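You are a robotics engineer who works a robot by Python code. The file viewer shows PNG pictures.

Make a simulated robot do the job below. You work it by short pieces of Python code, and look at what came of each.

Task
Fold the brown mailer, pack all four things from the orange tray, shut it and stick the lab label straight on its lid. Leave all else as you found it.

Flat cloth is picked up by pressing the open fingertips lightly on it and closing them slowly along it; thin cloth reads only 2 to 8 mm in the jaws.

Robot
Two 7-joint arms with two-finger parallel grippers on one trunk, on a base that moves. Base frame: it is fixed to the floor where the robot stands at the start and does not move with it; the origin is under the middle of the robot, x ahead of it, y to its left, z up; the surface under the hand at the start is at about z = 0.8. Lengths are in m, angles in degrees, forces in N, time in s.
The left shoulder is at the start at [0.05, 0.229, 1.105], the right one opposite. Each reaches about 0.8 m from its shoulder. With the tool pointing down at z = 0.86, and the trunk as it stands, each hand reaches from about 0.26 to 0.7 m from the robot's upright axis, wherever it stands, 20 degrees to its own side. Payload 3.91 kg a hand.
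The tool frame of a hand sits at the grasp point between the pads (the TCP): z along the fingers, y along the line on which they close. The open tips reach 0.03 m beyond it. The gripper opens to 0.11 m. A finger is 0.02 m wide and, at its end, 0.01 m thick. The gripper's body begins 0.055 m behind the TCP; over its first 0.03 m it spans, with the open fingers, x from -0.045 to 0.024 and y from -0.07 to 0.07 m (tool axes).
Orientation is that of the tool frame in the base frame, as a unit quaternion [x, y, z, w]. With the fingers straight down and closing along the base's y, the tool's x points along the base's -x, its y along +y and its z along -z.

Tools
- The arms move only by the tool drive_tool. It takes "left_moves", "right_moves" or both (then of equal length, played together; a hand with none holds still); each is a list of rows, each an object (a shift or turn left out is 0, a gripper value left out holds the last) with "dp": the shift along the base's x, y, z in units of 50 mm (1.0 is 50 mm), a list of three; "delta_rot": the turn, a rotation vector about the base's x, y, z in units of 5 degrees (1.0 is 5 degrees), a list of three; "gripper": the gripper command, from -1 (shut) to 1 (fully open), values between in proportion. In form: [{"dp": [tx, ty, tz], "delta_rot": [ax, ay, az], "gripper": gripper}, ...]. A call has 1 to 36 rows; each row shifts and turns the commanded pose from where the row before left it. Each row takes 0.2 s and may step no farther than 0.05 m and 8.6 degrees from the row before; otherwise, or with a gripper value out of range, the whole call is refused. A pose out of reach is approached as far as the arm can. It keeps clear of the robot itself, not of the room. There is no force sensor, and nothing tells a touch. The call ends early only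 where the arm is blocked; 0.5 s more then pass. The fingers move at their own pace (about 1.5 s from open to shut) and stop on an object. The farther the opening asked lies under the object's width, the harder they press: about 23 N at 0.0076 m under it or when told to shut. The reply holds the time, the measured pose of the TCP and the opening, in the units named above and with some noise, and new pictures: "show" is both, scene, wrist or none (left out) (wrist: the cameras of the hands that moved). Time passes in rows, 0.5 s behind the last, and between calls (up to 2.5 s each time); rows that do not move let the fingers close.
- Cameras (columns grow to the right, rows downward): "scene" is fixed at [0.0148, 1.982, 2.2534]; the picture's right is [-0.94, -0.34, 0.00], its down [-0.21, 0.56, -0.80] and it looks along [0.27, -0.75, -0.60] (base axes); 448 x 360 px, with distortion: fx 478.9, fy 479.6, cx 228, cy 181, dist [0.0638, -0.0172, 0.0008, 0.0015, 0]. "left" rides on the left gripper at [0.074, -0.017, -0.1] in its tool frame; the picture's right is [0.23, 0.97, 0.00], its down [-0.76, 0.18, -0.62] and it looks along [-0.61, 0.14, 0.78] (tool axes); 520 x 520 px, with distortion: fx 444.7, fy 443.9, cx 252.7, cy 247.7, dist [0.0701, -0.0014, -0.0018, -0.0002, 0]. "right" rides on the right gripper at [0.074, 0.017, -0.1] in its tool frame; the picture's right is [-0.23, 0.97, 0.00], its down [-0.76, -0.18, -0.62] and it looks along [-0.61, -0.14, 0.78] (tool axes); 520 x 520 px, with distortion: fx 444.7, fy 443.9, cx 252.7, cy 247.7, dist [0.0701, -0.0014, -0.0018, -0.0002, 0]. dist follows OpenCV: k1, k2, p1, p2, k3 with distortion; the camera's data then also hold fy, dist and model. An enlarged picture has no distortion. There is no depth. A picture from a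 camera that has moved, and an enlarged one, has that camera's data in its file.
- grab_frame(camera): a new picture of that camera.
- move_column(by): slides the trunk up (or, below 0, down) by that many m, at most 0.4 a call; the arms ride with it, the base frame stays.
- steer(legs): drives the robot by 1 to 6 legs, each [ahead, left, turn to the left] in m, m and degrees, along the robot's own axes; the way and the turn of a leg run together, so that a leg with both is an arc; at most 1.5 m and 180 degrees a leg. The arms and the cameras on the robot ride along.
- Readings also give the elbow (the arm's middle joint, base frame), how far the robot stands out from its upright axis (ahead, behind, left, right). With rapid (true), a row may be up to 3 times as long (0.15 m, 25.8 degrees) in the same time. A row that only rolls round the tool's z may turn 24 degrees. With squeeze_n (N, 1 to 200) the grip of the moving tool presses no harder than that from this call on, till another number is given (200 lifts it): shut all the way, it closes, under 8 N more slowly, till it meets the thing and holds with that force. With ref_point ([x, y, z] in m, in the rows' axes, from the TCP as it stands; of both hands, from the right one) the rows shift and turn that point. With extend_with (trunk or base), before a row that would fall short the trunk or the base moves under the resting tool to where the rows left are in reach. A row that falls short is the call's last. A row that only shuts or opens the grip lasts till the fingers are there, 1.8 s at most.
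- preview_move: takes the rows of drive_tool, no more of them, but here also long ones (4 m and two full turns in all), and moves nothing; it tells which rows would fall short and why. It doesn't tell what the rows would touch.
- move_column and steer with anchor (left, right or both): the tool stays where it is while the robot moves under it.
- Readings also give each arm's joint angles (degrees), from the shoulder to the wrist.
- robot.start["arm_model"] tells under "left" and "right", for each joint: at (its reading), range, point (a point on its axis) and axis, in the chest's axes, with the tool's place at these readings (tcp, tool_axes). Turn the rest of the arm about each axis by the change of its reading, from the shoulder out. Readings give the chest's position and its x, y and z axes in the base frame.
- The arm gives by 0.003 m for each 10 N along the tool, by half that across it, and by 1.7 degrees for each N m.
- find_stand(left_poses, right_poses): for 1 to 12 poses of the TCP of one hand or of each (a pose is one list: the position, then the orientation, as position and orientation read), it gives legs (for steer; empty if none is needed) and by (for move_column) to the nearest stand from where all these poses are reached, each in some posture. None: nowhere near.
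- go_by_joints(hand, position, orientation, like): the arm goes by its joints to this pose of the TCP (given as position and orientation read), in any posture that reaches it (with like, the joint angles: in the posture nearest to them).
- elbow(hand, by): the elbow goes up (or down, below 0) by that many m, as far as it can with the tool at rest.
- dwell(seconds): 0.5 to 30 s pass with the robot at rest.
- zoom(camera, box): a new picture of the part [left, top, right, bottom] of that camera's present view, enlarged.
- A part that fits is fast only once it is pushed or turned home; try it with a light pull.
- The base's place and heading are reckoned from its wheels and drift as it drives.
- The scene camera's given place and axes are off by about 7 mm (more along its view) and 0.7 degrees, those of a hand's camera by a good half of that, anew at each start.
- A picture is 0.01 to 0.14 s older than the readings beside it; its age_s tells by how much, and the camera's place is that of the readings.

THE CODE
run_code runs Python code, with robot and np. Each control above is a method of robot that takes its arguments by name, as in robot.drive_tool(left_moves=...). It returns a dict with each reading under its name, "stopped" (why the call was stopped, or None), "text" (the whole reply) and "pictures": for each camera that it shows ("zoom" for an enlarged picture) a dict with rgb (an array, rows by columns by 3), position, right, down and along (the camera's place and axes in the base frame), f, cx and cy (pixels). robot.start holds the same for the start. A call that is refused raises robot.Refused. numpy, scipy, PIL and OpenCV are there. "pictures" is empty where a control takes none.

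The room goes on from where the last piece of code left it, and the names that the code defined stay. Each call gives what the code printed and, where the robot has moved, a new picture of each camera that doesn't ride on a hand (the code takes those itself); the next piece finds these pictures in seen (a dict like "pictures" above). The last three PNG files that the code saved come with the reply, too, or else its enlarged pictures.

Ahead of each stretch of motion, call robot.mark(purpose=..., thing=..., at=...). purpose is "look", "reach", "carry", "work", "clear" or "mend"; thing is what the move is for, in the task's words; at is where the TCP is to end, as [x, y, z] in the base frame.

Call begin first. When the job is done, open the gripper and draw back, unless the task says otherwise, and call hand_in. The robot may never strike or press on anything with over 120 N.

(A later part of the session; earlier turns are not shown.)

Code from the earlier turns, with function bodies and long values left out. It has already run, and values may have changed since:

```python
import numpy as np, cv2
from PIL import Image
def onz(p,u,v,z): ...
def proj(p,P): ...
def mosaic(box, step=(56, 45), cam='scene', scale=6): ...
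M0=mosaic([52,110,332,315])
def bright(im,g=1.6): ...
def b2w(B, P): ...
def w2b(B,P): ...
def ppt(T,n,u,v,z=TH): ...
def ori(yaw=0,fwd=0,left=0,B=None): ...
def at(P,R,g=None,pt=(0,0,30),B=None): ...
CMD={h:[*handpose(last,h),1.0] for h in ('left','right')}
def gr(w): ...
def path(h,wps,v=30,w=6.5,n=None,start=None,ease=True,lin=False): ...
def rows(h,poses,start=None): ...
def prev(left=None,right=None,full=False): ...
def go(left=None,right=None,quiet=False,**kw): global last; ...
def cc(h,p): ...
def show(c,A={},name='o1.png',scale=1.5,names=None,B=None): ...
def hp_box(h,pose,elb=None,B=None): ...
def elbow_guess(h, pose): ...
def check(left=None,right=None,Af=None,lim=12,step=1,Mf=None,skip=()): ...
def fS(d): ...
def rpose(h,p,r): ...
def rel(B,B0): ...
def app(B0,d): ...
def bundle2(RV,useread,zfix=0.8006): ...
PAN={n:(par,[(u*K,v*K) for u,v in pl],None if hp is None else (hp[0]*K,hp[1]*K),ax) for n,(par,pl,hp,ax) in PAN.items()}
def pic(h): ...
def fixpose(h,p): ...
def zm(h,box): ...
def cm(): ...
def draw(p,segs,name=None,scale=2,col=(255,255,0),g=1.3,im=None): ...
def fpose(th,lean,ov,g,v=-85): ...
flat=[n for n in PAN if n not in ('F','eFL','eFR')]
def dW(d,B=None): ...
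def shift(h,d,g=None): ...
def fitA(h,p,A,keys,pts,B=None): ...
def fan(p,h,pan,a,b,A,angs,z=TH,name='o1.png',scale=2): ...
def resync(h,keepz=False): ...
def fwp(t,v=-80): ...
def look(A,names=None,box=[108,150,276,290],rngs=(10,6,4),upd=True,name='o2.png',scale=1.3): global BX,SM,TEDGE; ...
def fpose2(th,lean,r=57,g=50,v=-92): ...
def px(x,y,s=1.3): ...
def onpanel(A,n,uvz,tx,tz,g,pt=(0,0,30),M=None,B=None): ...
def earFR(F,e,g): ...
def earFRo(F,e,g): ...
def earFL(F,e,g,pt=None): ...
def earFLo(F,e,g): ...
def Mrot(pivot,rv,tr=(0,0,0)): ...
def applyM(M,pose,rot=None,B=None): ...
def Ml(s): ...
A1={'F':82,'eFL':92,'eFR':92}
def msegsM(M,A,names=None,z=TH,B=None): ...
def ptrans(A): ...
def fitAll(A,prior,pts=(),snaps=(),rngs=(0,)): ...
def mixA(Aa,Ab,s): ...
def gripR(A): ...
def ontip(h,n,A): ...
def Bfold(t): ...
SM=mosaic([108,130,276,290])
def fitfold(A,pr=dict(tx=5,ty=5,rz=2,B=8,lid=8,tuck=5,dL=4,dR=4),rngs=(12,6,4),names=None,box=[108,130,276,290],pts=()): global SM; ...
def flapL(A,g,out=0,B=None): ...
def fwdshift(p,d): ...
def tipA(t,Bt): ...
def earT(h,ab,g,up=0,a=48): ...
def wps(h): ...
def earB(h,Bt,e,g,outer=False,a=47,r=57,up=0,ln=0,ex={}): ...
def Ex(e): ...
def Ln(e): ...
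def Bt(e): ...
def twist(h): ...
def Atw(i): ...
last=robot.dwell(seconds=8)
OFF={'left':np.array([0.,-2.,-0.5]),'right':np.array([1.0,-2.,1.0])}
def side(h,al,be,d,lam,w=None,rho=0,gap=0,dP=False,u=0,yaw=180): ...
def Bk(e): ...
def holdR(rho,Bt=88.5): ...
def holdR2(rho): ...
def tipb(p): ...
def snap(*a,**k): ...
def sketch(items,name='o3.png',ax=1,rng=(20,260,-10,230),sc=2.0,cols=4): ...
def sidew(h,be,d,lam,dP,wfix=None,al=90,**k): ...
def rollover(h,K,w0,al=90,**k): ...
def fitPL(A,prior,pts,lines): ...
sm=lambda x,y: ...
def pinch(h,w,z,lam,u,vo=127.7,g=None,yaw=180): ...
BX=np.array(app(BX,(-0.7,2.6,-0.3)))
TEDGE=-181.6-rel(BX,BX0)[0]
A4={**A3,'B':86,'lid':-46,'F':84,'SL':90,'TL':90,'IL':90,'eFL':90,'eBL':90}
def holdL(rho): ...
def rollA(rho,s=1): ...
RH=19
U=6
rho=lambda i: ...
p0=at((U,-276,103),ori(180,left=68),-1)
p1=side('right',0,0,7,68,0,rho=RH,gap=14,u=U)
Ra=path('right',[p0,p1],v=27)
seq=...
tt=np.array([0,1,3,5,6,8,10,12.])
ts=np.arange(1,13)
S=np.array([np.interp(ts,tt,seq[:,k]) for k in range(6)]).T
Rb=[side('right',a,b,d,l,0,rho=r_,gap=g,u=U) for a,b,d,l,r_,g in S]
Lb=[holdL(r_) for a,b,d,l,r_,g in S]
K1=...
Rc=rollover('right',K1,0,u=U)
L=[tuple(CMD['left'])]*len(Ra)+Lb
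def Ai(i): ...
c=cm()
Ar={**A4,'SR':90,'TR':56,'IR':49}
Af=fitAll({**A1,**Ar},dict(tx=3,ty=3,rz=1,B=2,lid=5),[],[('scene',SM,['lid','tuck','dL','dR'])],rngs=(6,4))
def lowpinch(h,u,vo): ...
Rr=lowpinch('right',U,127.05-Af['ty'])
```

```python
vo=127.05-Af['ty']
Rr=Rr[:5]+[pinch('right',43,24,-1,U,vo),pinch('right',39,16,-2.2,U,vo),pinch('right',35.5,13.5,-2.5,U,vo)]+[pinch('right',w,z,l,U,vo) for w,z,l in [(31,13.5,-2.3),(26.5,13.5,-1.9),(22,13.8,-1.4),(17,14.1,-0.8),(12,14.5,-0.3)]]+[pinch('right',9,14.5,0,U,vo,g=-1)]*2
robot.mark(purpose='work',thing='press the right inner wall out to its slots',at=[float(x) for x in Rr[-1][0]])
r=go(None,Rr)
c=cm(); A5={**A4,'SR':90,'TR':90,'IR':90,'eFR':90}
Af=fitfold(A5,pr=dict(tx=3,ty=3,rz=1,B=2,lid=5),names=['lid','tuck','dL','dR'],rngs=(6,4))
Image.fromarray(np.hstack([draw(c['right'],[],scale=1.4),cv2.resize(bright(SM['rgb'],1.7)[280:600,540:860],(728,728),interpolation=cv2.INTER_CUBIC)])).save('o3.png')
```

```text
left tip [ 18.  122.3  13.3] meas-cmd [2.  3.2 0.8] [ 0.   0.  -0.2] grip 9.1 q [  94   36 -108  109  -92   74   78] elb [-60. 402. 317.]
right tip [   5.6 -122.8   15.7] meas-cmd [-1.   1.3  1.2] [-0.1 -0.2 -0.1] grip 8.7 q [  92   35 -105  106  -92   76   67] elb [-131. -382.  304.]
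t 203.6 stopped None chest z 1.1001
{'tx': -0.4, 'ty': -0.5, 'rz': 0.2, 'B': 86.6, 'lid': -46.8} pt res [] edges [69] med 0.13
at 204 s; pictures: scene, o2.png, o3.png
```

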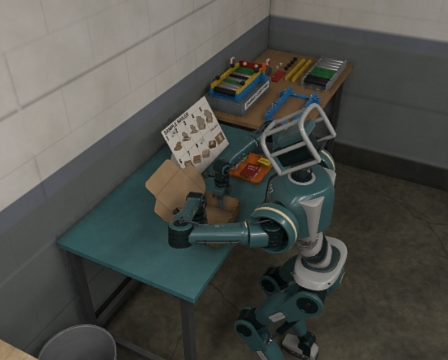

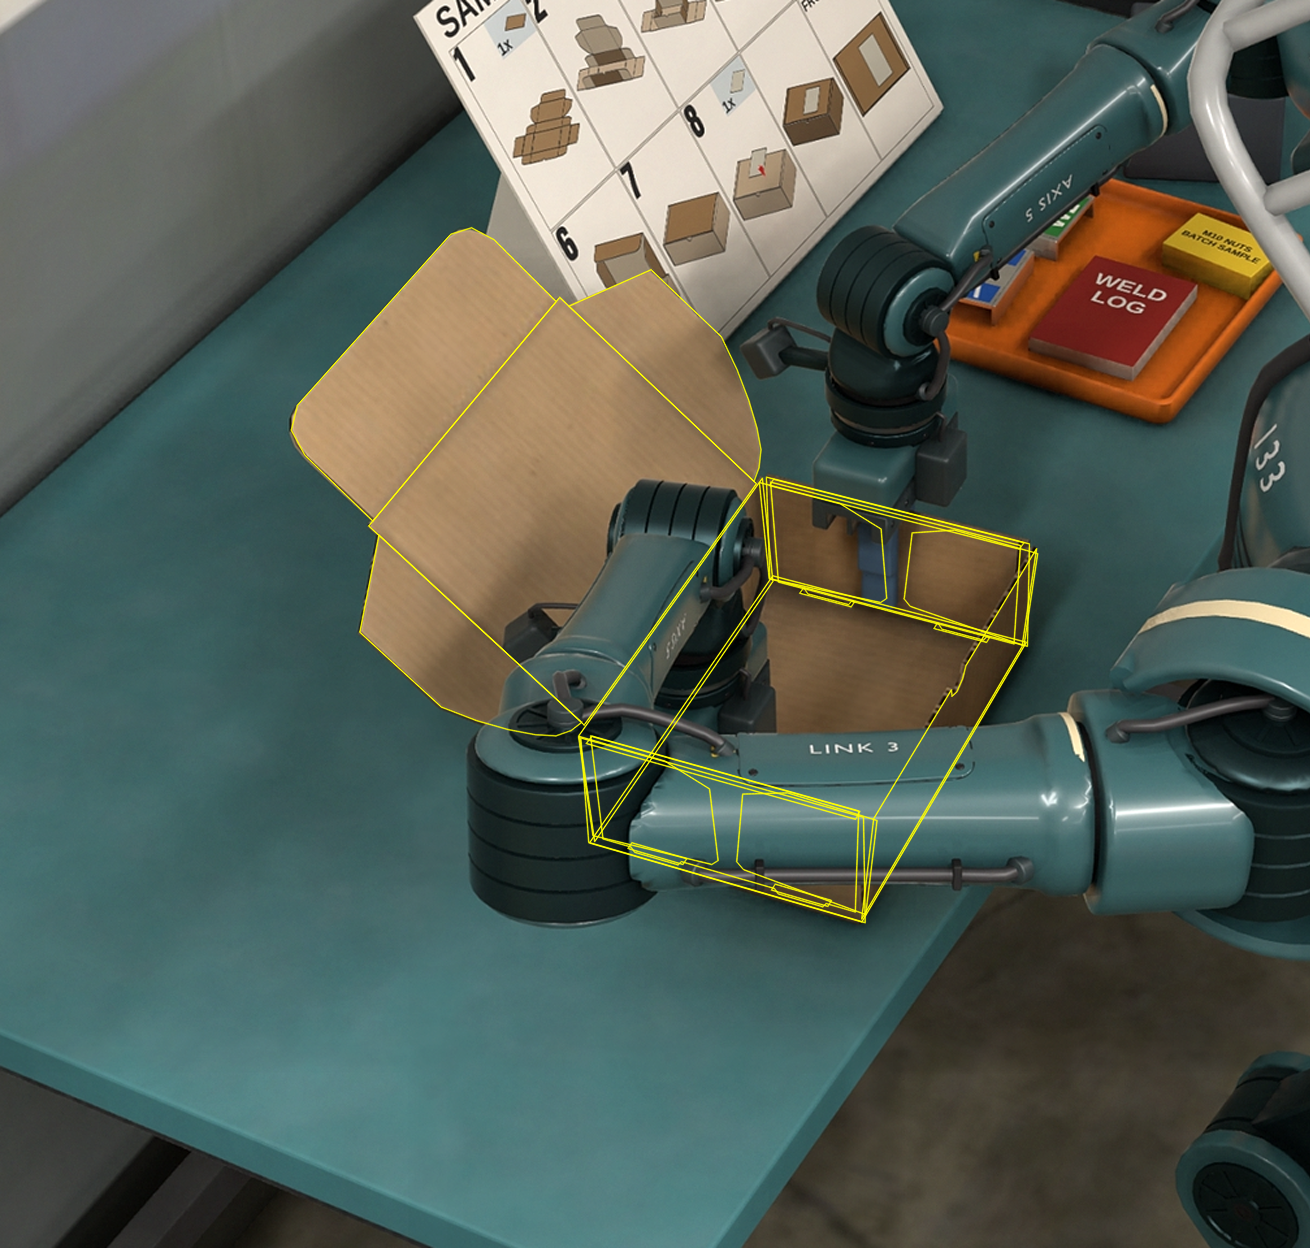

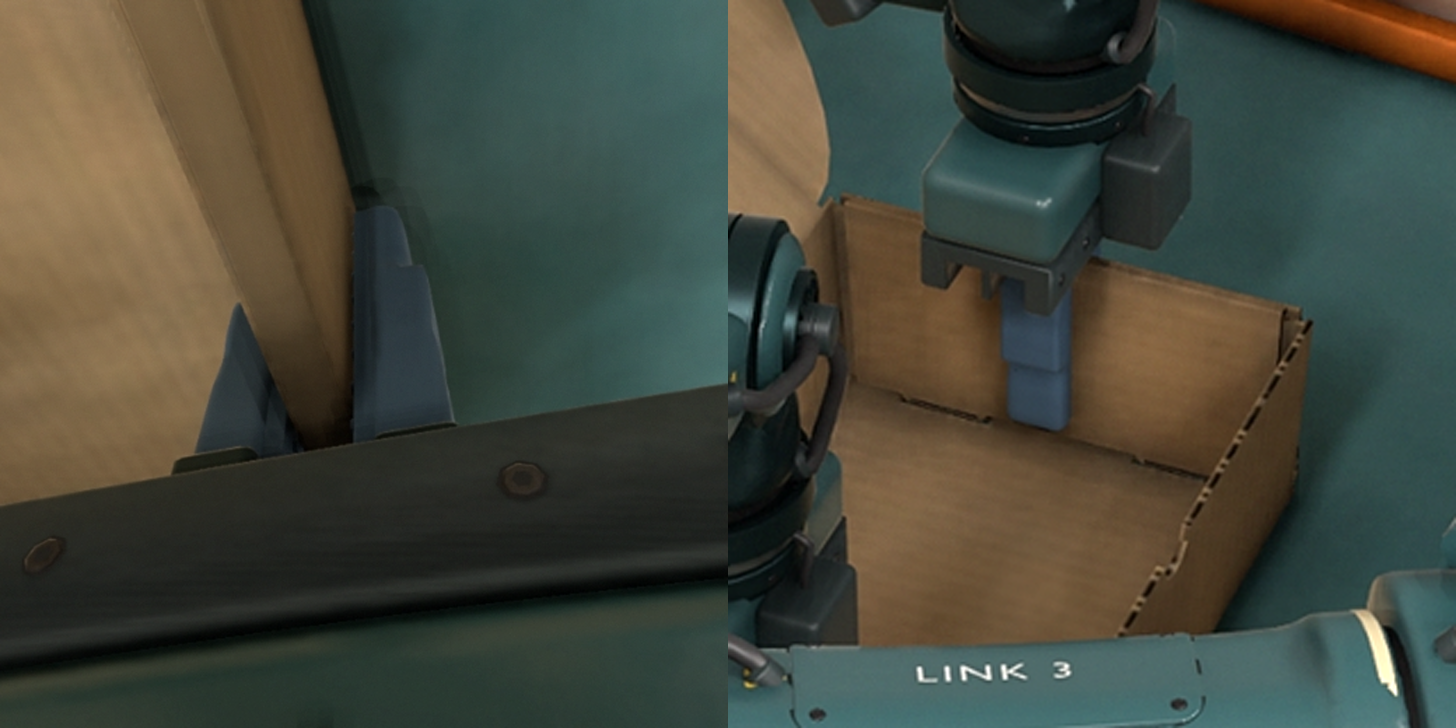

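```python
def stack(h,box,n=6):
    ps=[zm(h,box) for _ in range(n)]; p=dict(ps[0]); p['rgb']=np.mean([q['rgb'].astype(float) for q in ps],0).astype(np.uint8); return p
bx=[203,186,247,221]
za=stack('scene',bx); ra=pic('right')
Rp=tuple(CMD['right'])
Rr=[Rp,fwdshift(Rp,(0,0,-2.5)),fwdshift(Rp,(0,0,-5.5)),fwdshift(Rp,(0,0,-5.5))]
robot.mark(purpose='work',thing='press the right wall down into its slots',at=[float(x) for x in Rr[-1][0]])
r=go(None,Rr,squeeze_n=5)
zb=stack('scene',bx); rb=pic('right')
Image.fromarray(np.vstack([np.hstack([draw(z,[],scale=1.7,g=2.0) for z in (za,zb)]),np.hstack([cv2.resize(draw(z,[],scale=1.0,g=1.5)[0:330,40:400],(762,698)) for z in (ra,rb)])[:,:1524]])).save('o1.png')
```

```text
left tip [ 18.  122.3  13.4] meas-cmd [1.9 3.2 0.9] [-0.1 -0.1 -0.1] grip 9.1 q [  94   36 -108  109  -92   74   78] elb [-61. 400. 318.]
right tip [   6.  -122.8   12.7] meas-cmd [-0.7  1.3  3.7] [-0.1 -0.3  0.1] grip 9.7 q [  92   34 -105  106  -93   76   66] elb [-130. -379.  304.]
t 204.5 stopped None chest z 1.1002
at 205 s; pictures: scene, o1.png
```

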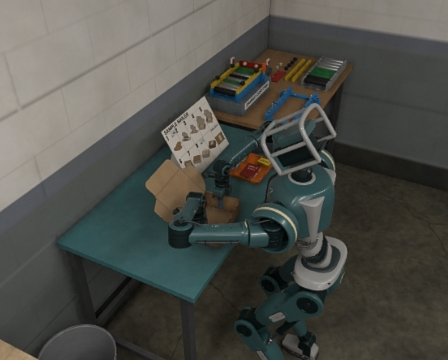

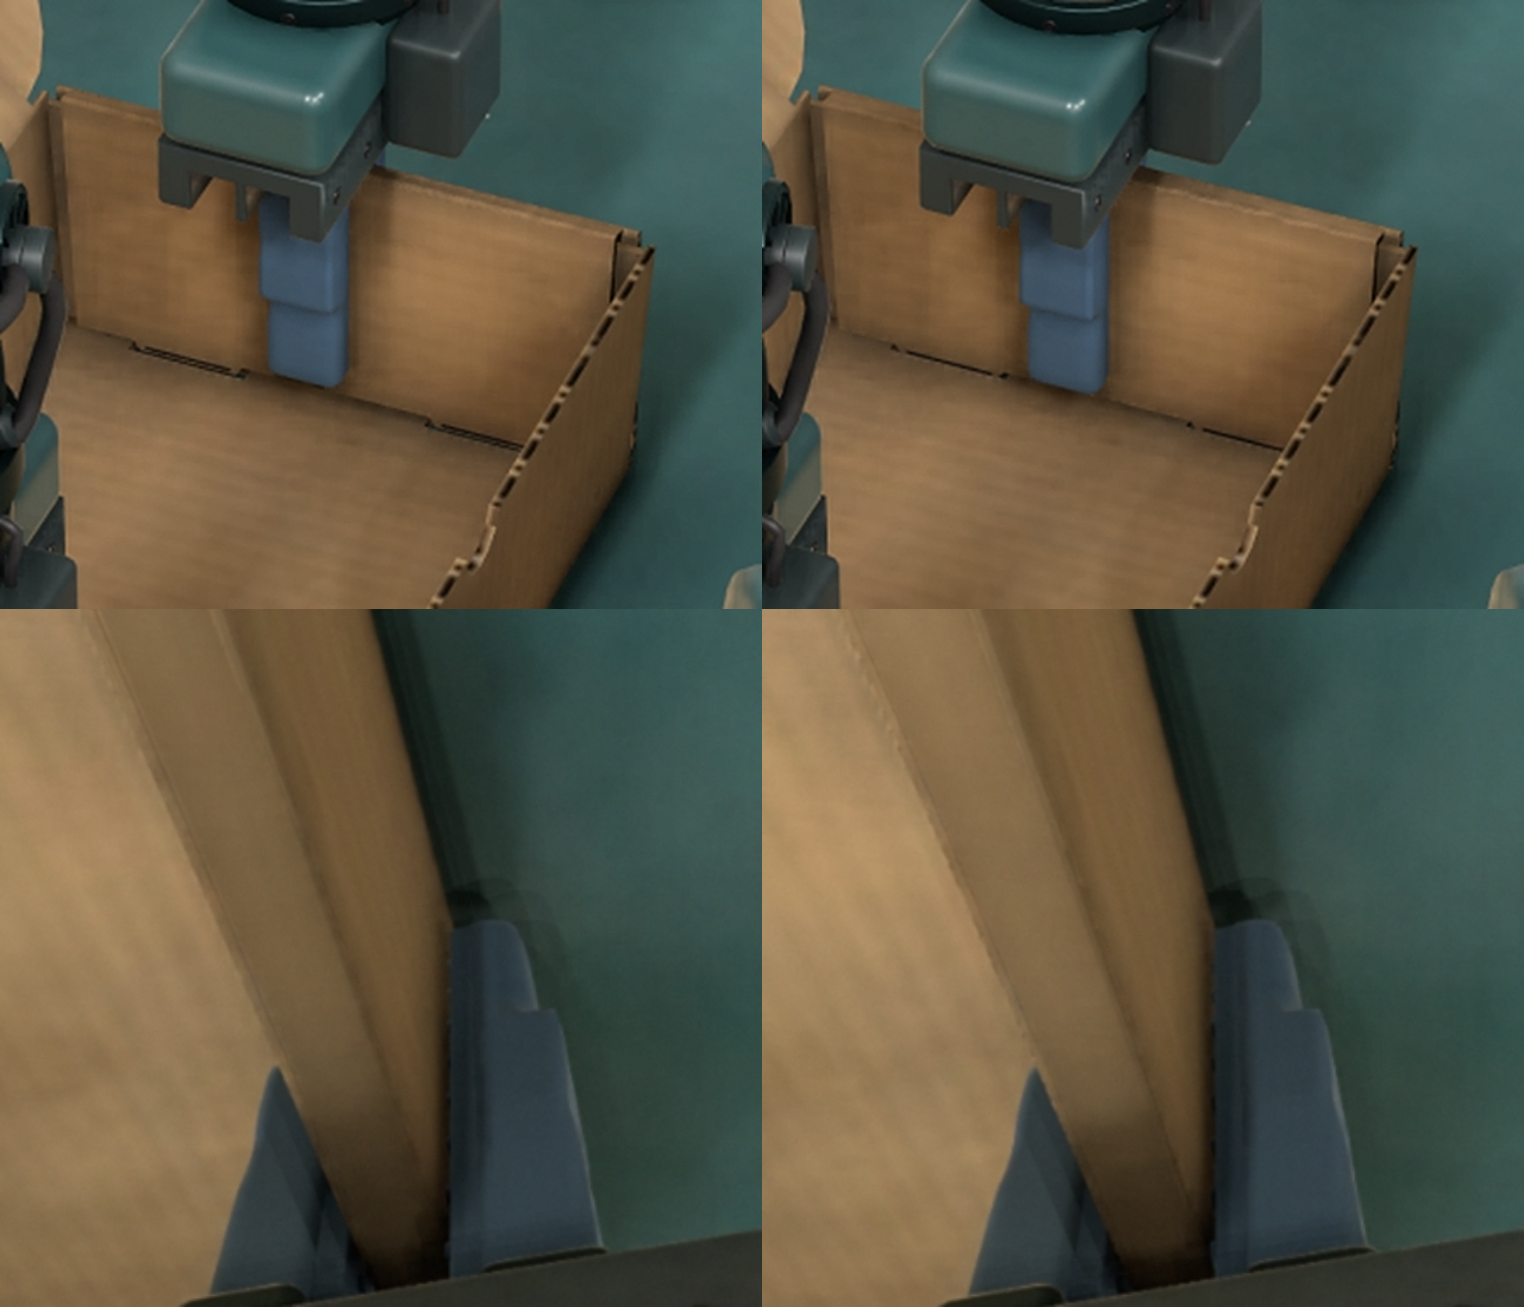

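```python
print(M0['rgb'].shape,M0['cx'],M0['cy'],M0['f'])
S0=cc('scene',M0)
for P in ([0,-480,0],[100,-480,0],[-100,-350,0],[-40,-720,90]): print(proj(S0,b2w(BX,P)))
CM=mosaic([156,88,240,178])
Image.fromarray(cv2.resize(bright(CM['rgb'],1.3),None,fx=2.4,fy=2.4,interpolation=cv2.INTER_CUBIC)).save('o1.png')
a=proj(S0,b2w(BX,[30,-520,20]))[0].astype(int)
Image.fromarray(cv2.resize(bright(M0['rgb'],1.4)[max(a[1]-220,0):a[1]+180,max(a[0]-220,0):a[0]+260],None,fx=3,fy=3,interpolation=cv2.INTER_CUBIC)).save('o2.png'); print(a)
```

```text
(1230, 1680, 3) 1056.0 426.0 2873.3999999999996
[[1182.5689  347.5688]]
[[1076.1811  322.7709]]
[[1241.8745  458.1947]]
[[1317.2241  135.3232]]
[1166  297]
at 205 s; pictures: o1.png, o2.png
```

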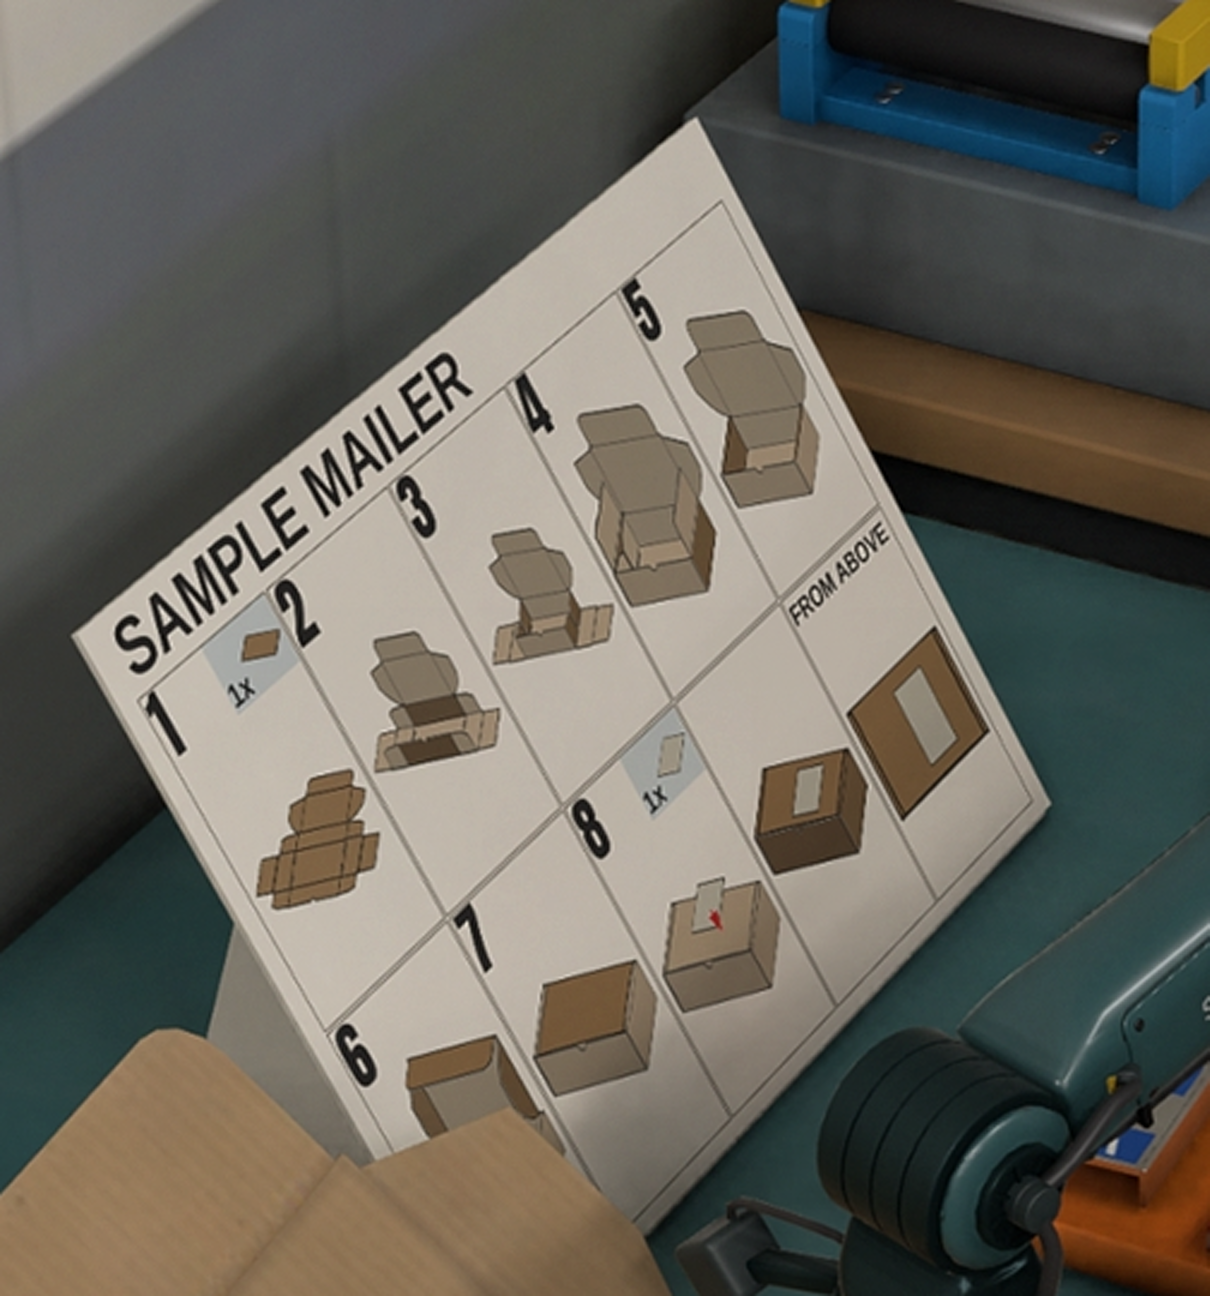

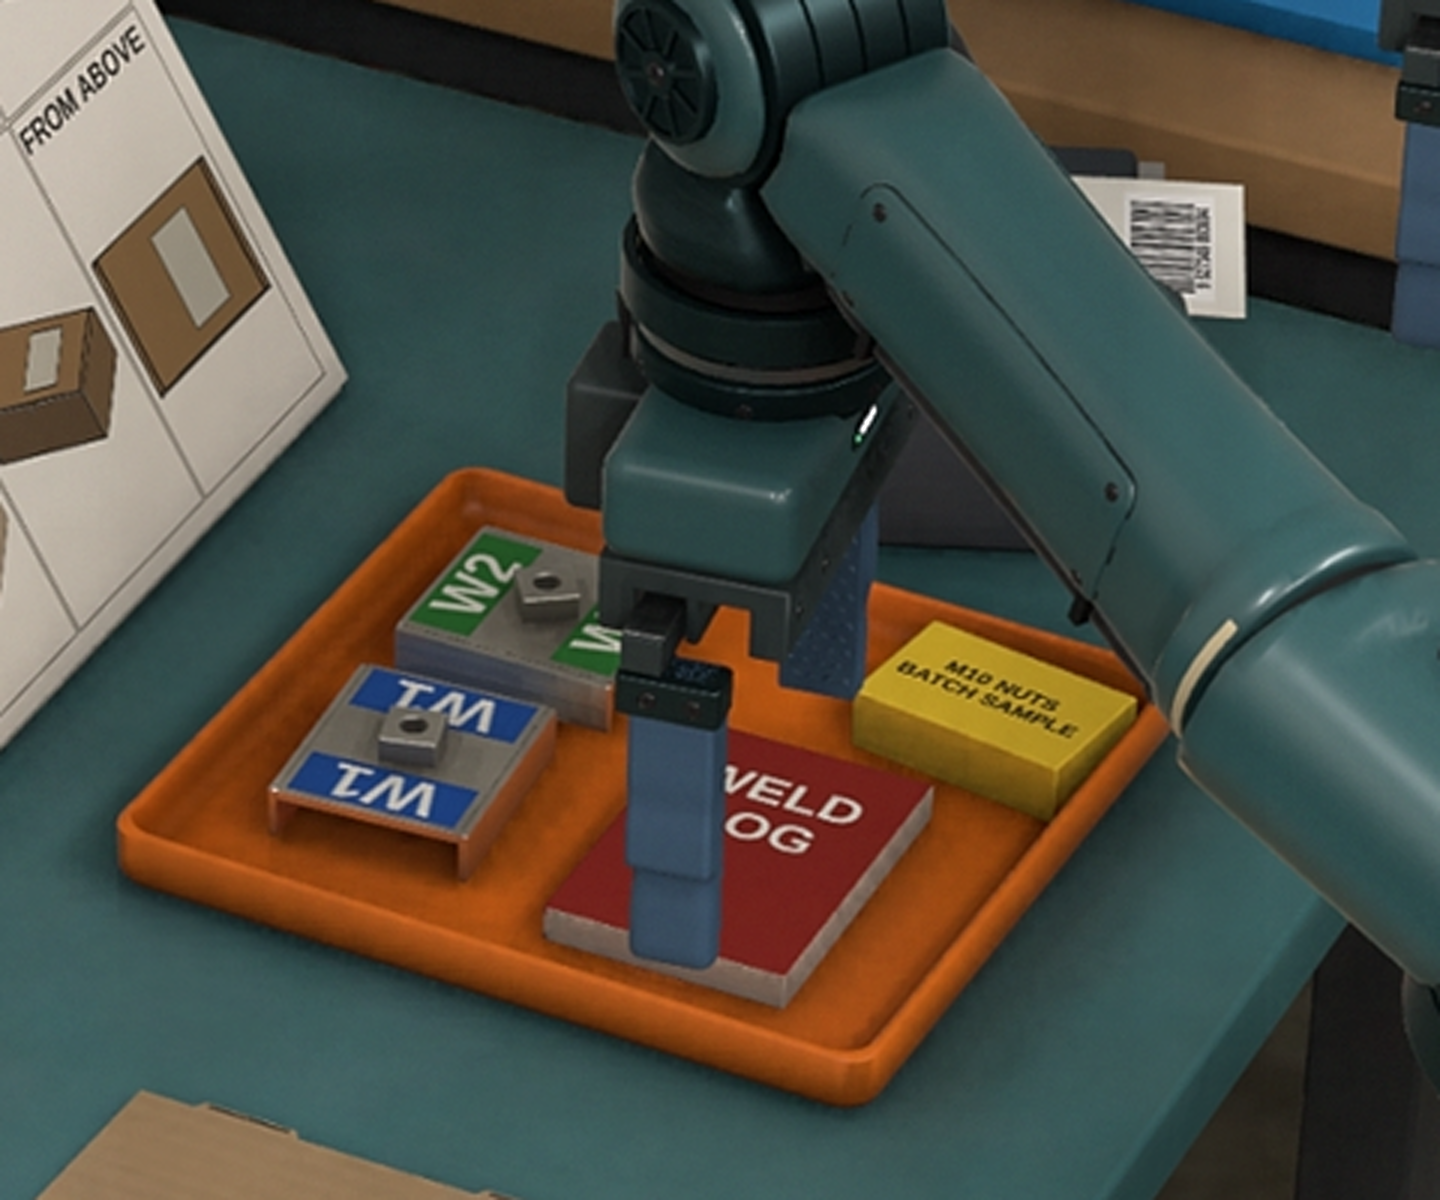

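```python
m0=lambda x,y:(946+(x+.5)/3-.5,77+(y+.5)/3-.5)
def bpt(S,pp,z): return w2b(BX,onz(S,*pp,BX[2]+z/1000))
def height(S,top,bot,z0=3):
    b=bpt(S,bot,z0); zs=np.arange(z0,60,.25); e=[np.linalg.norm(proj(S,b2w(BX,[b[0],b[1],z]))[0]-np.array(top)) for z in zs]; return zs[int(np.argmin(e))]
OB={'W1':([(272,792),(362,664),(555,708),(462,840)],[((462,840),(462,880)),((272,792),(272,835))]),
 'W2':([(610,680),(397,624),(482,528)],[((397,624),(397,667)),((610,680),(610,728))]),
 'book':([(546,910),(785,977),(933,783)],[((785,977),(785,1006)),((546,910),(546,941))]),
 'nuts':([(853,703),(938,620),(1138,698),(1058,770)],[((853,703),(853,747)),((1058,770),(1055,818))])}
for k,(cs,vs) in OB.items():
    z=np.mean([height(S0,m0(*t),m0(*b)) for t,b in vs]); Q=np.array([bpt(S0,m0(*p),z) for p in cs])
    if len(Q)==3: Q=np.vstack([Q,Q[0]+Q[2]-Q[1]])
    e=np.roll(Q,-1,0)-Q
    print(k,'top z',z,'centre',Q.mean(0).round(1),'sides',np.linalg.norm(e,axis=1).round(1),'dirs',np.degrees(np.arctan2(e[:,1],e[:,0])).round(1)); print(Q[:,:2].round().tolist())
print('rim z',height(S0,m0(860,1060),m0(858,1105),0))
for p in [(118,822),(870,1062),(1190,690),(465,462)]: print(bpt(S0,m0(*p),18).round())
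print('shoulder',w2b(BX,np.array(last['chest position'])),[k for k in last if k not in('pictures','text')])
```

```text
W1 top z 17.625 centre [  82.7 -453.3   17.6] sides [70.3 60.7 71.9 59.4] dirs [ -89.7 -179.8   89.3   -1.4]
[[113.0, -418.0], [113.0, -489.0], [52.0, -489.0], [53.0, -417.0]]
W2 top z 19.25 centre [  73.7 -536.7   19.2] sides [68.8 57.5 68.8 57.5] dirs [ -2.9 -94.6 177.1  85.4]
[[42.0, -506.0], [110.0, -510.0], [106.0, -567.0], [37.0, -564.0]]
book top z 13.625 centre [ -20.1 -449.8   13.6] sides [ 73.7 105.4  73.7 105.4] dirs [176.5 -94.2  -3.5  85.8]
[[21.0, -399.0], [-53.0, -395.0], [-61.0, -500.0], [13.0, -505.0]]
nuts top z 19.375 centre [ -66.2 -540.4   19.4] sides [51.1 69.3 44.8 66.9] dirs [-100.1  166.3   76.9   -8.4]
[[-28.0, -522.0], [-37.0, -572.0], [-105.0, -556.0], [-94.0, -512.0]]
rim z 15.75
[ 148. -387.   18.]
[ -90. -361.   18.]
[-117. -567.   18.]
[ 124. -601.   18.]
shoulder [-409.1927   35.2929  299.5234] ['stopped', 'time_s', 'left_position', 'left_orientation', 'left_grip_width', 'left_joint angles', 'left_elbow', 'right_position', 'right_orientation', 'right_grip_width', 'right_joint angles', 'right_elbow', "right joints allow a turn about the tool's z of", 'trunk travel left (down, up)', 'robot x, y, heading', 'stands out', 'chest position', 'chest axes']
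at 205 s; pictures: none, as the robot has not moved
```

```python
print(PAN['dL'][1],PAN['tuck'][1],PAN['lid'][1],PAN['F'][1])
A5.update({'B':86.6,'lid':-46.7,'F':84.5})
Lp=tuple(CMD['left']); Rp=tuple(CMD['right']); tl=tipb(Lp); tr_=tipb(Rp); print(tl,tr_)
La=[Lp,fwdshift(Lp,(0,0,-2.5)),fwdshift(Lp,(0,0,-5)),(fwdshift(Lp,(0,0,-5))[0],Lp[1],gr(22))]
La+=path('left',[at((tl[0],tl[1]+1.5,100),ori(180),gr(22)),at((80,245,160),ori(180,left=-36),-1)],start=La[-1],v=34)
Ra=[(Rp[0],Rp[1],gr(22))]
Ra+=path('right',[at((tr_[0],tr_[1]+1,102),ori(184),gr(22)),at((-4,-230,140),ori(222),gr(56)),at((-16,-380,125),ori(266),gr(92))],start=Ra[-1],v=34)
check(La,Ra,A5,lim=14)
for i in range(max(len(La),len(Ra))): print(i,tipb(La[min(i,len(La)-1)]).round(),tipb(Ra[min(i,len(Ra)-1)]).round(),round((Ra[min(i,len(Ra)-1)][2]+1)*55))
prev(La,Ra)
for nme,P,y in (('book',(-20,-450,6),266),('W1',(83,-453,7),270),('W2',(74,-537,7),356),('nuts',(-66,-540,7),349),('inbox',(41,-60,7),360)):
    r_=robot.find_stand(right_poses=[[float(x) for x in at(P,ori(y))[0]]+[float(x) for x in ori(y).as_quat()]]); print(nme,r_['text'][:150])
```

```text
[(162.77, 114.9315), (165.25125, 126.0475), (170.71, 137.9575), (180.63500000000002, 148.875), (194.53, 160.785), (211.4025, 172.69500000000002), (231.2525, 183.811), (289.81, 183.811), (313.63, 114.9315)] [(321.07375, 110.36600000000001), (372.1875, 110.36600000000001), (386.57875, 104.2125), (393.03000000000003, 88.33250000000001), (393.03000000000003, -88.33250000000001), (386.57875, -104.2125), (372.1875, -110.36600000000001), (321.07375, -110.36600000000001)] [(160.785, 114.9315), (321.07375, 114.9315), (321.07375, -114.9315), (160.785, -114.9315)] [(-82.3775, 122.27600000000001), (-160.28875000000002, 122.27600000000001), (-160.28875000000002, 10.9175), (-152.845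, 7.94), (-149.37125, 0.0), (-149.37125, 0.0), (-152.845, -7.94), (-160.28875000000002, -10.9175), (-160.28875000000002, -122.27600000000001), (-82.3775, -122.27600000000001)]
[ 16.0762 119.1858  12.5   ] [   6.5    -123.9869    9.    ]
18 rows; close: {'Lfing-table': (7.5, 3), 'Lfing-base': (4.5, 2), 'Lfing-eFL': (10.5, 2), 'Lfing-eBL': (-1.3, 1), 'Lfing-SL': (-0.3, 2), 'Lfing-TL': (-1.4, 0), 'Lfing-IL': (-1.4, 0), 'Lcam-dL': (8.5, 2), 'Rfing-table': (9.0, 0), 'Rfing-base': (6.0, 0), 'Rfing-eFR': (8.1, 0), 'Rfing-eBR': (7.8, 0), 'Rfing-SR': (6.7, 2), 'Rfing-TR': (4.6, 0), 'Rfing-IR': (4.6, 0), 'Rbody-SR': (12.7, 0), 'Rbody-TR': (12.7, 0), 'Rbody-IR': (12.7, 0), 'Lbody-SL': (11.3, 2), 'Lbody-TL': (11.1, 2), 'Lbody-IL': (11.4, 3)}
0 [ 16. 119.  12.] [   6. -124.    9.] 22
1 [ 16. 119.  10.] [   6. -124.   30.] 22
2 [ 16. 119.   7.] [   7. -123.   69.] 22
3 [ 16. 119.   7.] [   6. -123.   97.] 22
4 [ 16. 119.  27.] [   6. -125.  109.] 26
5 [ 16. 120.  63.] [   5. -136.  119.] 31
6 [ 16. 120.  91.] [   3. -154.  127.] 37
7 [ 17. 121. 108.] [   1. -175.  133.] 42
8 [ 21. 128. 122.] [  -1. -199.  138.] 48
9 [ 30. 144. 134.] [  -3. -221.  140.] 54
10 [ 41. 166. 145.] [  -5. -241.  140.] 59
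11 [ 55. 194. 153.] [  -7. -261.  140.] 64
12 [ 71. 227. 159.] [  -8. -281.  139.] 69
13 [ 80. 245. 160.] [ -10. -302.  138.] 74
14 [ 80. 245. 160.] [ -12. -324.  136.] 79
15 [ 80. 245. 160.] [ -13. -346.  133.] 84
16 [ 80. 245. 160.] [ -15. -368.  128.] 89
17 [ 80. 245. 160.] [ -16. -380.  125.] 92
18 rows: every row is in reach
book legs: []
by: 0.0
W1 legs: [[0.075, 0.0, 0.0]]
by: 0.0
W2 legs: [[0.075, -0.075, 0.0]]
by: 0.0
nuts legs: []
by: 0.0
inbox legs: []
by: 0.0
at 205 s; pictures: scene
```

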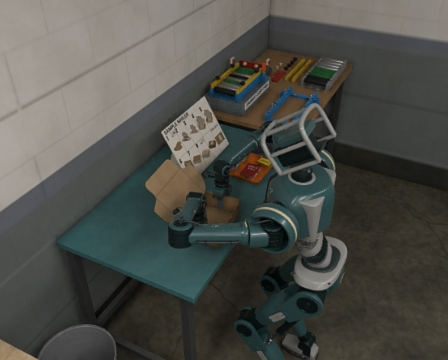

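```python
def pz(P,R): return [float(x) for x in at(P,R)[0]]+[float(x) for x in R.as_quat()]
poses=[pz((-20,-450,6),ori(266)),pz((83,-453,7),ori(270)),pz((74,-537,7),ori(356)),pz((74,-537,120),ori(356)),pz((-66,-540,7),ori(349)),pz((41,-60,7),ori(0)),pz((41,-60,120),ori(0)),pz((0,46,6),ori(270)),pz((0,46,120),ori(270))]
print(robot.find_stand(right_poses=poses)['text'])
print(last['stands out'],last['robot x, y, heading'],last['trunk travel left (down, up)'],TEDGE,BX)
print(last['text'])
Sn=mosaic([228,130,330,200]); Image.fromarray(cv2.resize(bright(Sn['rgb'],1.5),None,fx=2,fy=2,interpolation=cv2.INTER_CUBIC)).save('o1.png')
Sw=robot.zoom(camera='scene',box=[150,120,400,350])['pictures']['zoom']; draw(Sw,[],'o2.png',scale=2,g=1.6)
```

```text
legs: [[0.15, 0.0, 0.0]]
by: 0.0
[0.528, 0.295, 0.462, 0.453] [0.2051, 0.5274, -8.5] [-0.324, 0.179] -134.12149872265735 [ 0.611   0.4699  0.8007 -2.9168]
time_s: 204.5
left_position: [0.6351, 0.5912, 0.8441]
left_orientation: [1.0, -0.024, 0.001, 0.001]
left_grip_width: 0.0091
left_joint angles: [94.4, 36.1, -108.0, 109.3, -91.8, 74.4, 78.4]
left_elbow: [0.5708, 0.8729, 1.1183]
right_position: [0.6105, 0.3471, 0.8434]
right_orientation: [1.0, -0.025, 0.003, 0.001]
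right_grip_width: 0.0097
right_joint angles: [91.7, 34.5, -104.7, 106.2, -92.9, 76.3, 66.5]
right_elbow: [0.4619, 0.0983, 1.1043]
right joints allow a turn about the tool's z of: [100.0, -230.0]
trunk travel left (down, up): [-0.324, 0.179]
robot x, y, heading: [0.2051, 0.5274, -8.5]
stands out: [0.528, 0.295, 0.462, 0.453]
chest position: [0.2041, 0.526, 1.1002]
chest axes: [[0.9895, -0.1445, 0.0007], [0.1445, 0.9895, -0.0002], [-0.0006, 0.0003, 1.0]]
at 205 s; pictures: scene, o1.png, o2.png
```

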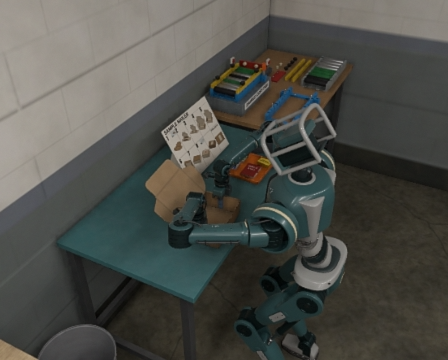

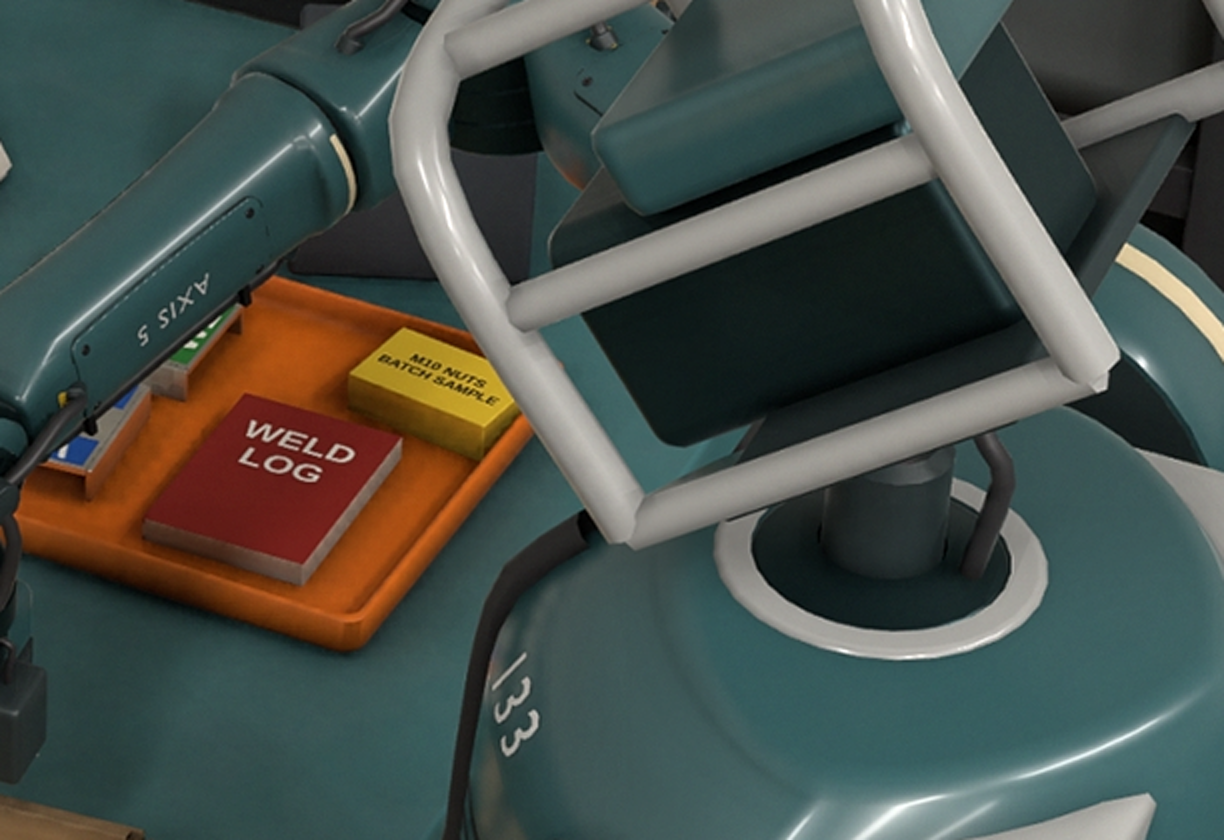

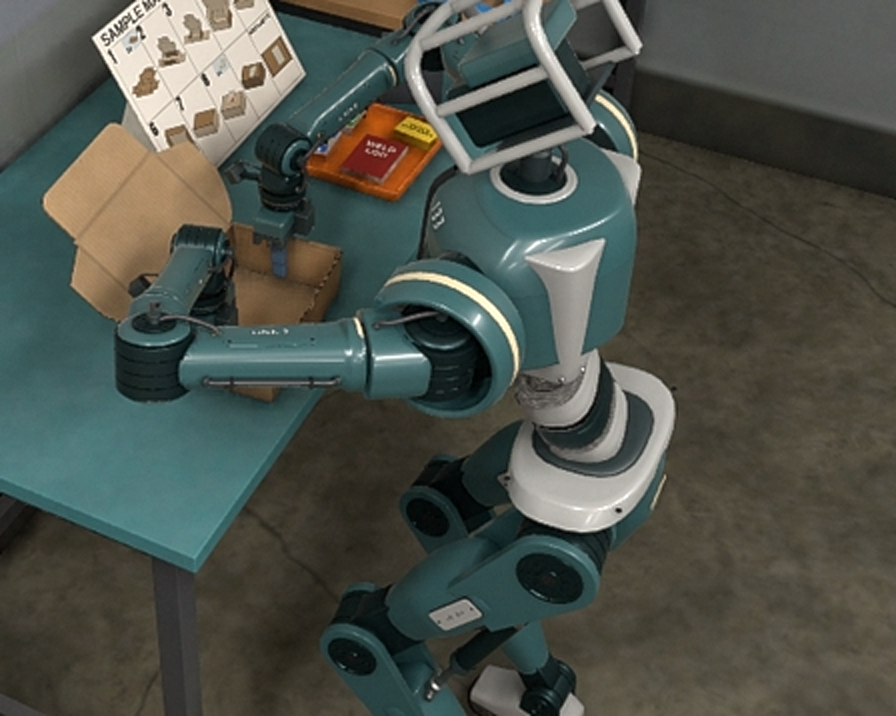

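```python
PL=[((-20,-450,6),266),((83,-453,7),270),((74,-537,7),356),((74,-537,120),356),((-66,-540,7),349),((41,-60,7),0),((41,-60,125),0),((0,46,6),270),((0,46,125),270),((0,46,20),0)]
for du,dv in ((40,-90),(50,-110),(60,-100),(70,-120),(50,-140)):
    res=[]
    for P,y in PL:
        t=robot.find_stand(right_poses=[pz(np.array(P)-[du,dv,0],ori(y))]); res.append('ok' if not t['legs'] and not t['by'] else 'X')
    print(du,dv,res)
```

```text
40 -90 ['ok', 'ok', 'ok', 'ok', 'ok', 'ok', 'X', 'X', 'X', 'X']
50 -110 ['ok', 'ok', 'ok', 'ok', 'ok', 'ok', 'X', 'X', 'X', 'X']
60 -100 ['ok', 'ok', 'ok', 'ok', 'ok', 'ok', 'X', 'ok', 'X', 'ok']
70 -120 ['ok', 'ok', 'ok', 'ok', 'ok', 'ok', 'X', 'ok', 'X', 'ok']
50 -140 ['ok', 'ok', 'ok', 'ok', 'ok', 'X', 'X', 'X', 'X', 'X']
at 205 s; pictures: scene
```

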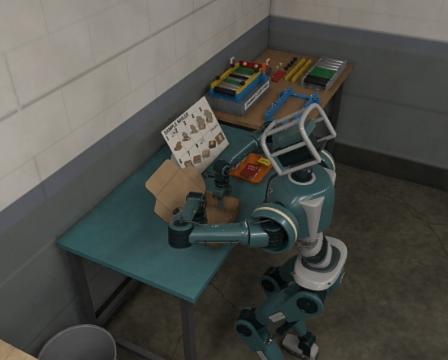

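```python
def reach(h,seq):
    r=robot.preview_move(**{h+'_moves':rows(h,seq)}); return r['text']
for du,dv in ((50,-70),(60,-70),(70,-60),(80,-80)):
    d=np.array([du,dv,0]); W=lambda P,y:at(np.array(P)-d,ori(y),-1)
    seq=[W((6,-124,110),190),W((-20,-450,110),266),W((-20,-450,6),266),W((0,46,115),270),W((0,46,6),270),W((0,46,115),270),W((83,-453,100),270),W((83,-453,7),270),W((-33,-60,115),330),W((-33,-60,7),360),W((74,-537,90),356),W((74,-537,7),356),W((41,-60,115),360),W((41,-60,7),360),W((-66,-540,7),349),W((0,46,115),360)]
    print(du,dv,reach('right',seq)[:700])
```

```text
Traceback (most recent call last):
  File "code103", line 6, in <module>
    print(du,dv,reach('right',seq)[:700])
                ~~~~~^^^^^^^^^^^^^
  File "code103", line 2, in reach
    r=robot.preview_move(**{h+'_moves':rows(h,seq)}); return r['text']
Refused: row 15 goes too far
at 205 s; pictures: scene
```

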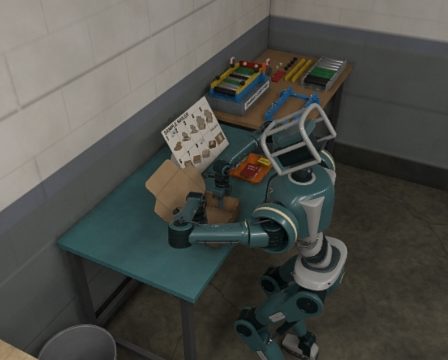

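```python
for du,dv in ((50,-70),(60,-70),(70,-60),(80,-80)):
    d=np.array([du,dv,0]); W=lambda P,y:at(np.array(P)-d,ori(y),-1)
    seq=[W((6,-124,110),190),W((0,46,115),270),W((0,46,6),270),W((83,-453,100),270),W((83,-453,7),270),W((74,-537,90),356),W((74,-537,7),356),W((-66,-540,7),349),W((41,-60,115),360),W((41,-60,7),360),W((0,46,115),360)]
    print(du,dv,reach('right',seq)[:900])
```

```text
50 -70 right hand would fall short: row 2, 3, 4, 11 (row 2: the arm would meet the other arm; short by 0.092 m and 43.0 degrees; the last pose is in reach with the trunk moved by -0.1 m; with extend_with the robot looks for a place from which the rows are in reach)
60 -70 right hand would fall short: row 2, 3, 4, 11 (row 2: the arm would meet the other arm; short by 0.093 m and 44.0 degrees; the last pose is in reach with the trunk moved by -0.1 m; with extend_with the robot looks for a place from which the rows are in reach)
70 -60 right hand would fall short: row 2, 3, 4, 11 (row 2: the arm would meet the other arm; short by 0.086 m and 40.0 degrees; another posture of the arm reaches the last pose; with extend_with the robot looks for a place from which the rows are in reach)
80 -80 right hand would fall short: row 2, 3, 4 (row 2: the arm would meet the other arm; short by 0.097 m and 46.0 degrees; another posture of the arm reaches the last pose; with extend_with the robot looks for a place from which the rows are in reach)
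at 205 s; pictures: scene
```

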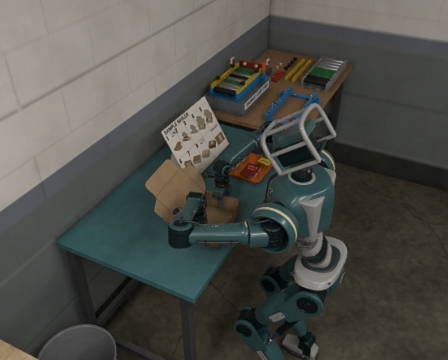

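```python
for du,dv in ((30,-40),(40,-60),(50,-70),(60,-60),(70,-70)):
    d=np.array([du,dv,0]); W=lambda P,y:at(np.array(P)-d,ori(y),-1)
    seq=[W((6,-124,110),190),W((0,46,115),270),W((0,46,6),270),W((83,-453,100),270),W((83,-453,7),270),W((74,-537,90),356),W((74,-537,7),356),W((-66,-540,7),349),W((41,-60,115),360),W((41,-60,7),360),W((0,46,115),360)]
    lw_=[at(np.array((60,260,170))-d,ori(180,left=-36),-1)]*len(seq)
    print(du,dv,robot.preview_move(left_moves=rows('left',lw_),right_moves=rows('right',seq))['text'][:400])
```

```text
30 -40 right hand would fall short: row 7 (row 7: joint 7 at its end (1 is at the shoulder); short by 0.072 m and 2.0 degrees; the last pose is in reach with the trunk moved by -0.1 m; with extend_with the robot looks for a place from which the rows are in reach)
40 -60 every row is in reach
50 -70 every row is in reach
60 -60 every row is in reach
70 -70 every row is in reach
at 205 s; pictures: scene
```

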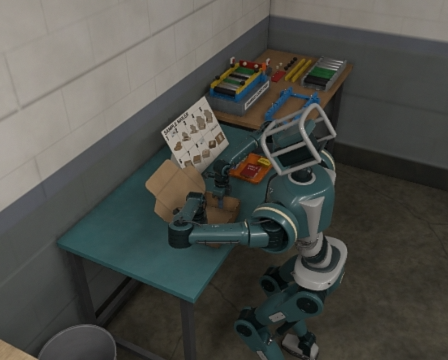

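```python
La=[Lp,fwdshift(Lp,(0,0,-2.5)),fwdshift(Lp,(0,0,-5)),fwdshift(Lp,(0,0,-5))]
robot.mark(purpose='work',thing='press the left wall down into its slots',at=[float(x) for x in La[-1][0]])
r=go(La,None,squeeze_n=5)
Lq=tuple(CMD['left'])
La=[(Lq[0]+dW((0,1.5,2)),Lq[1],gr(22))]
La+=path('left',[at((tl[0],tl[1]+1.5,100),ori(180),gr(22)),at((20,300,150),ori(180,left=-36),-1)],start=La[-1],v=34)
Ra=[(Rp[0]+dW((0,0,2)),Rp[1],gr(22))]
Ra+=path('right',[at((tr_[0],tr_[1]+1,102),ori(184),gr(22)),at((2,-210,135),ori(222),gr(50)),at((-2,-315,125),ori(268),gr(78))],start=Ra[-1],v=34)
check(La,Ra,A5,lim=14,skip=('SL','TL','IL','eBL','eFL','SR','TR','IR','eBR','eFR','base'))
prev(La,Ra)
robot.mark(purpose='clear',thing='folded side walls of the mailer',at=[float(x) for x in Ra[-1][0]])
r=go(La,Ra,squeeze_n=200)
Af=fitfold(A5,pr=dict(tx=3,ty=3,rz=1,B=2,lid=5,F=3,dL=3,dR=3,tuck=3),names=['lid','tuck','dL','dR','F','SL'],rngs=(6,4))
draw(SM,[],'o3.png',scale=1.3,g=1.7)
```

```text
left tip [ 17.1 122.   12.4] meas-cmd [0.9 2.7 4.9] [ 0.1 -0.3 -0. ] grip 10.0 q [  94   36 -108  109  -92   74   79] elb [-62. 397. 317.]
right tip [   6.  -122.7   12.5] meas-cmd [-0.7  1.4  3.5] [-0.2 -0.3  0.1] grip 9.6 q [  92   34 -105  106  -93   76   66] elb [-130. -379.  304.]
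t 205.4 stopped None chest z 1.102
18 rows; close: {'Lfing-table': (9.5, 0), 'Lcam-dL': (9.8, 0), 'Rfing-table': (11.0, 0)}
18 rows: every row is in reach
left tip [ 19.7 301.1 152.4] meas-cmd [-0.2  1.1  2.5] [ 0.1  0.1 -0.2] grip 0.1 q [ 92  83 -89 106 -57  76  26] elb [-249.  556.  310.]
right tip [  -3.2 -313.4  122.4] meas-cmd [-1.1  1.4 -2.6] [0.3 0.2 0.1] grip 78.1 q [ 98  64 -93 107 -86  92 -51] elb [-252. -479.  329.]
t 209.8 stopped None chest z 1.1102
{'tx': 1.1, 'ty': -0.0, 'rz': 0.2, 'B': 88.0, 'lid': -48.4, 'F': 84.5, 'dL': 9.6, 'dR': 1.5, 'tuck': 2.6} pt res [] edges [81] med 0.18
at 210 s; pictures: scene, o2.png, o3.png
```

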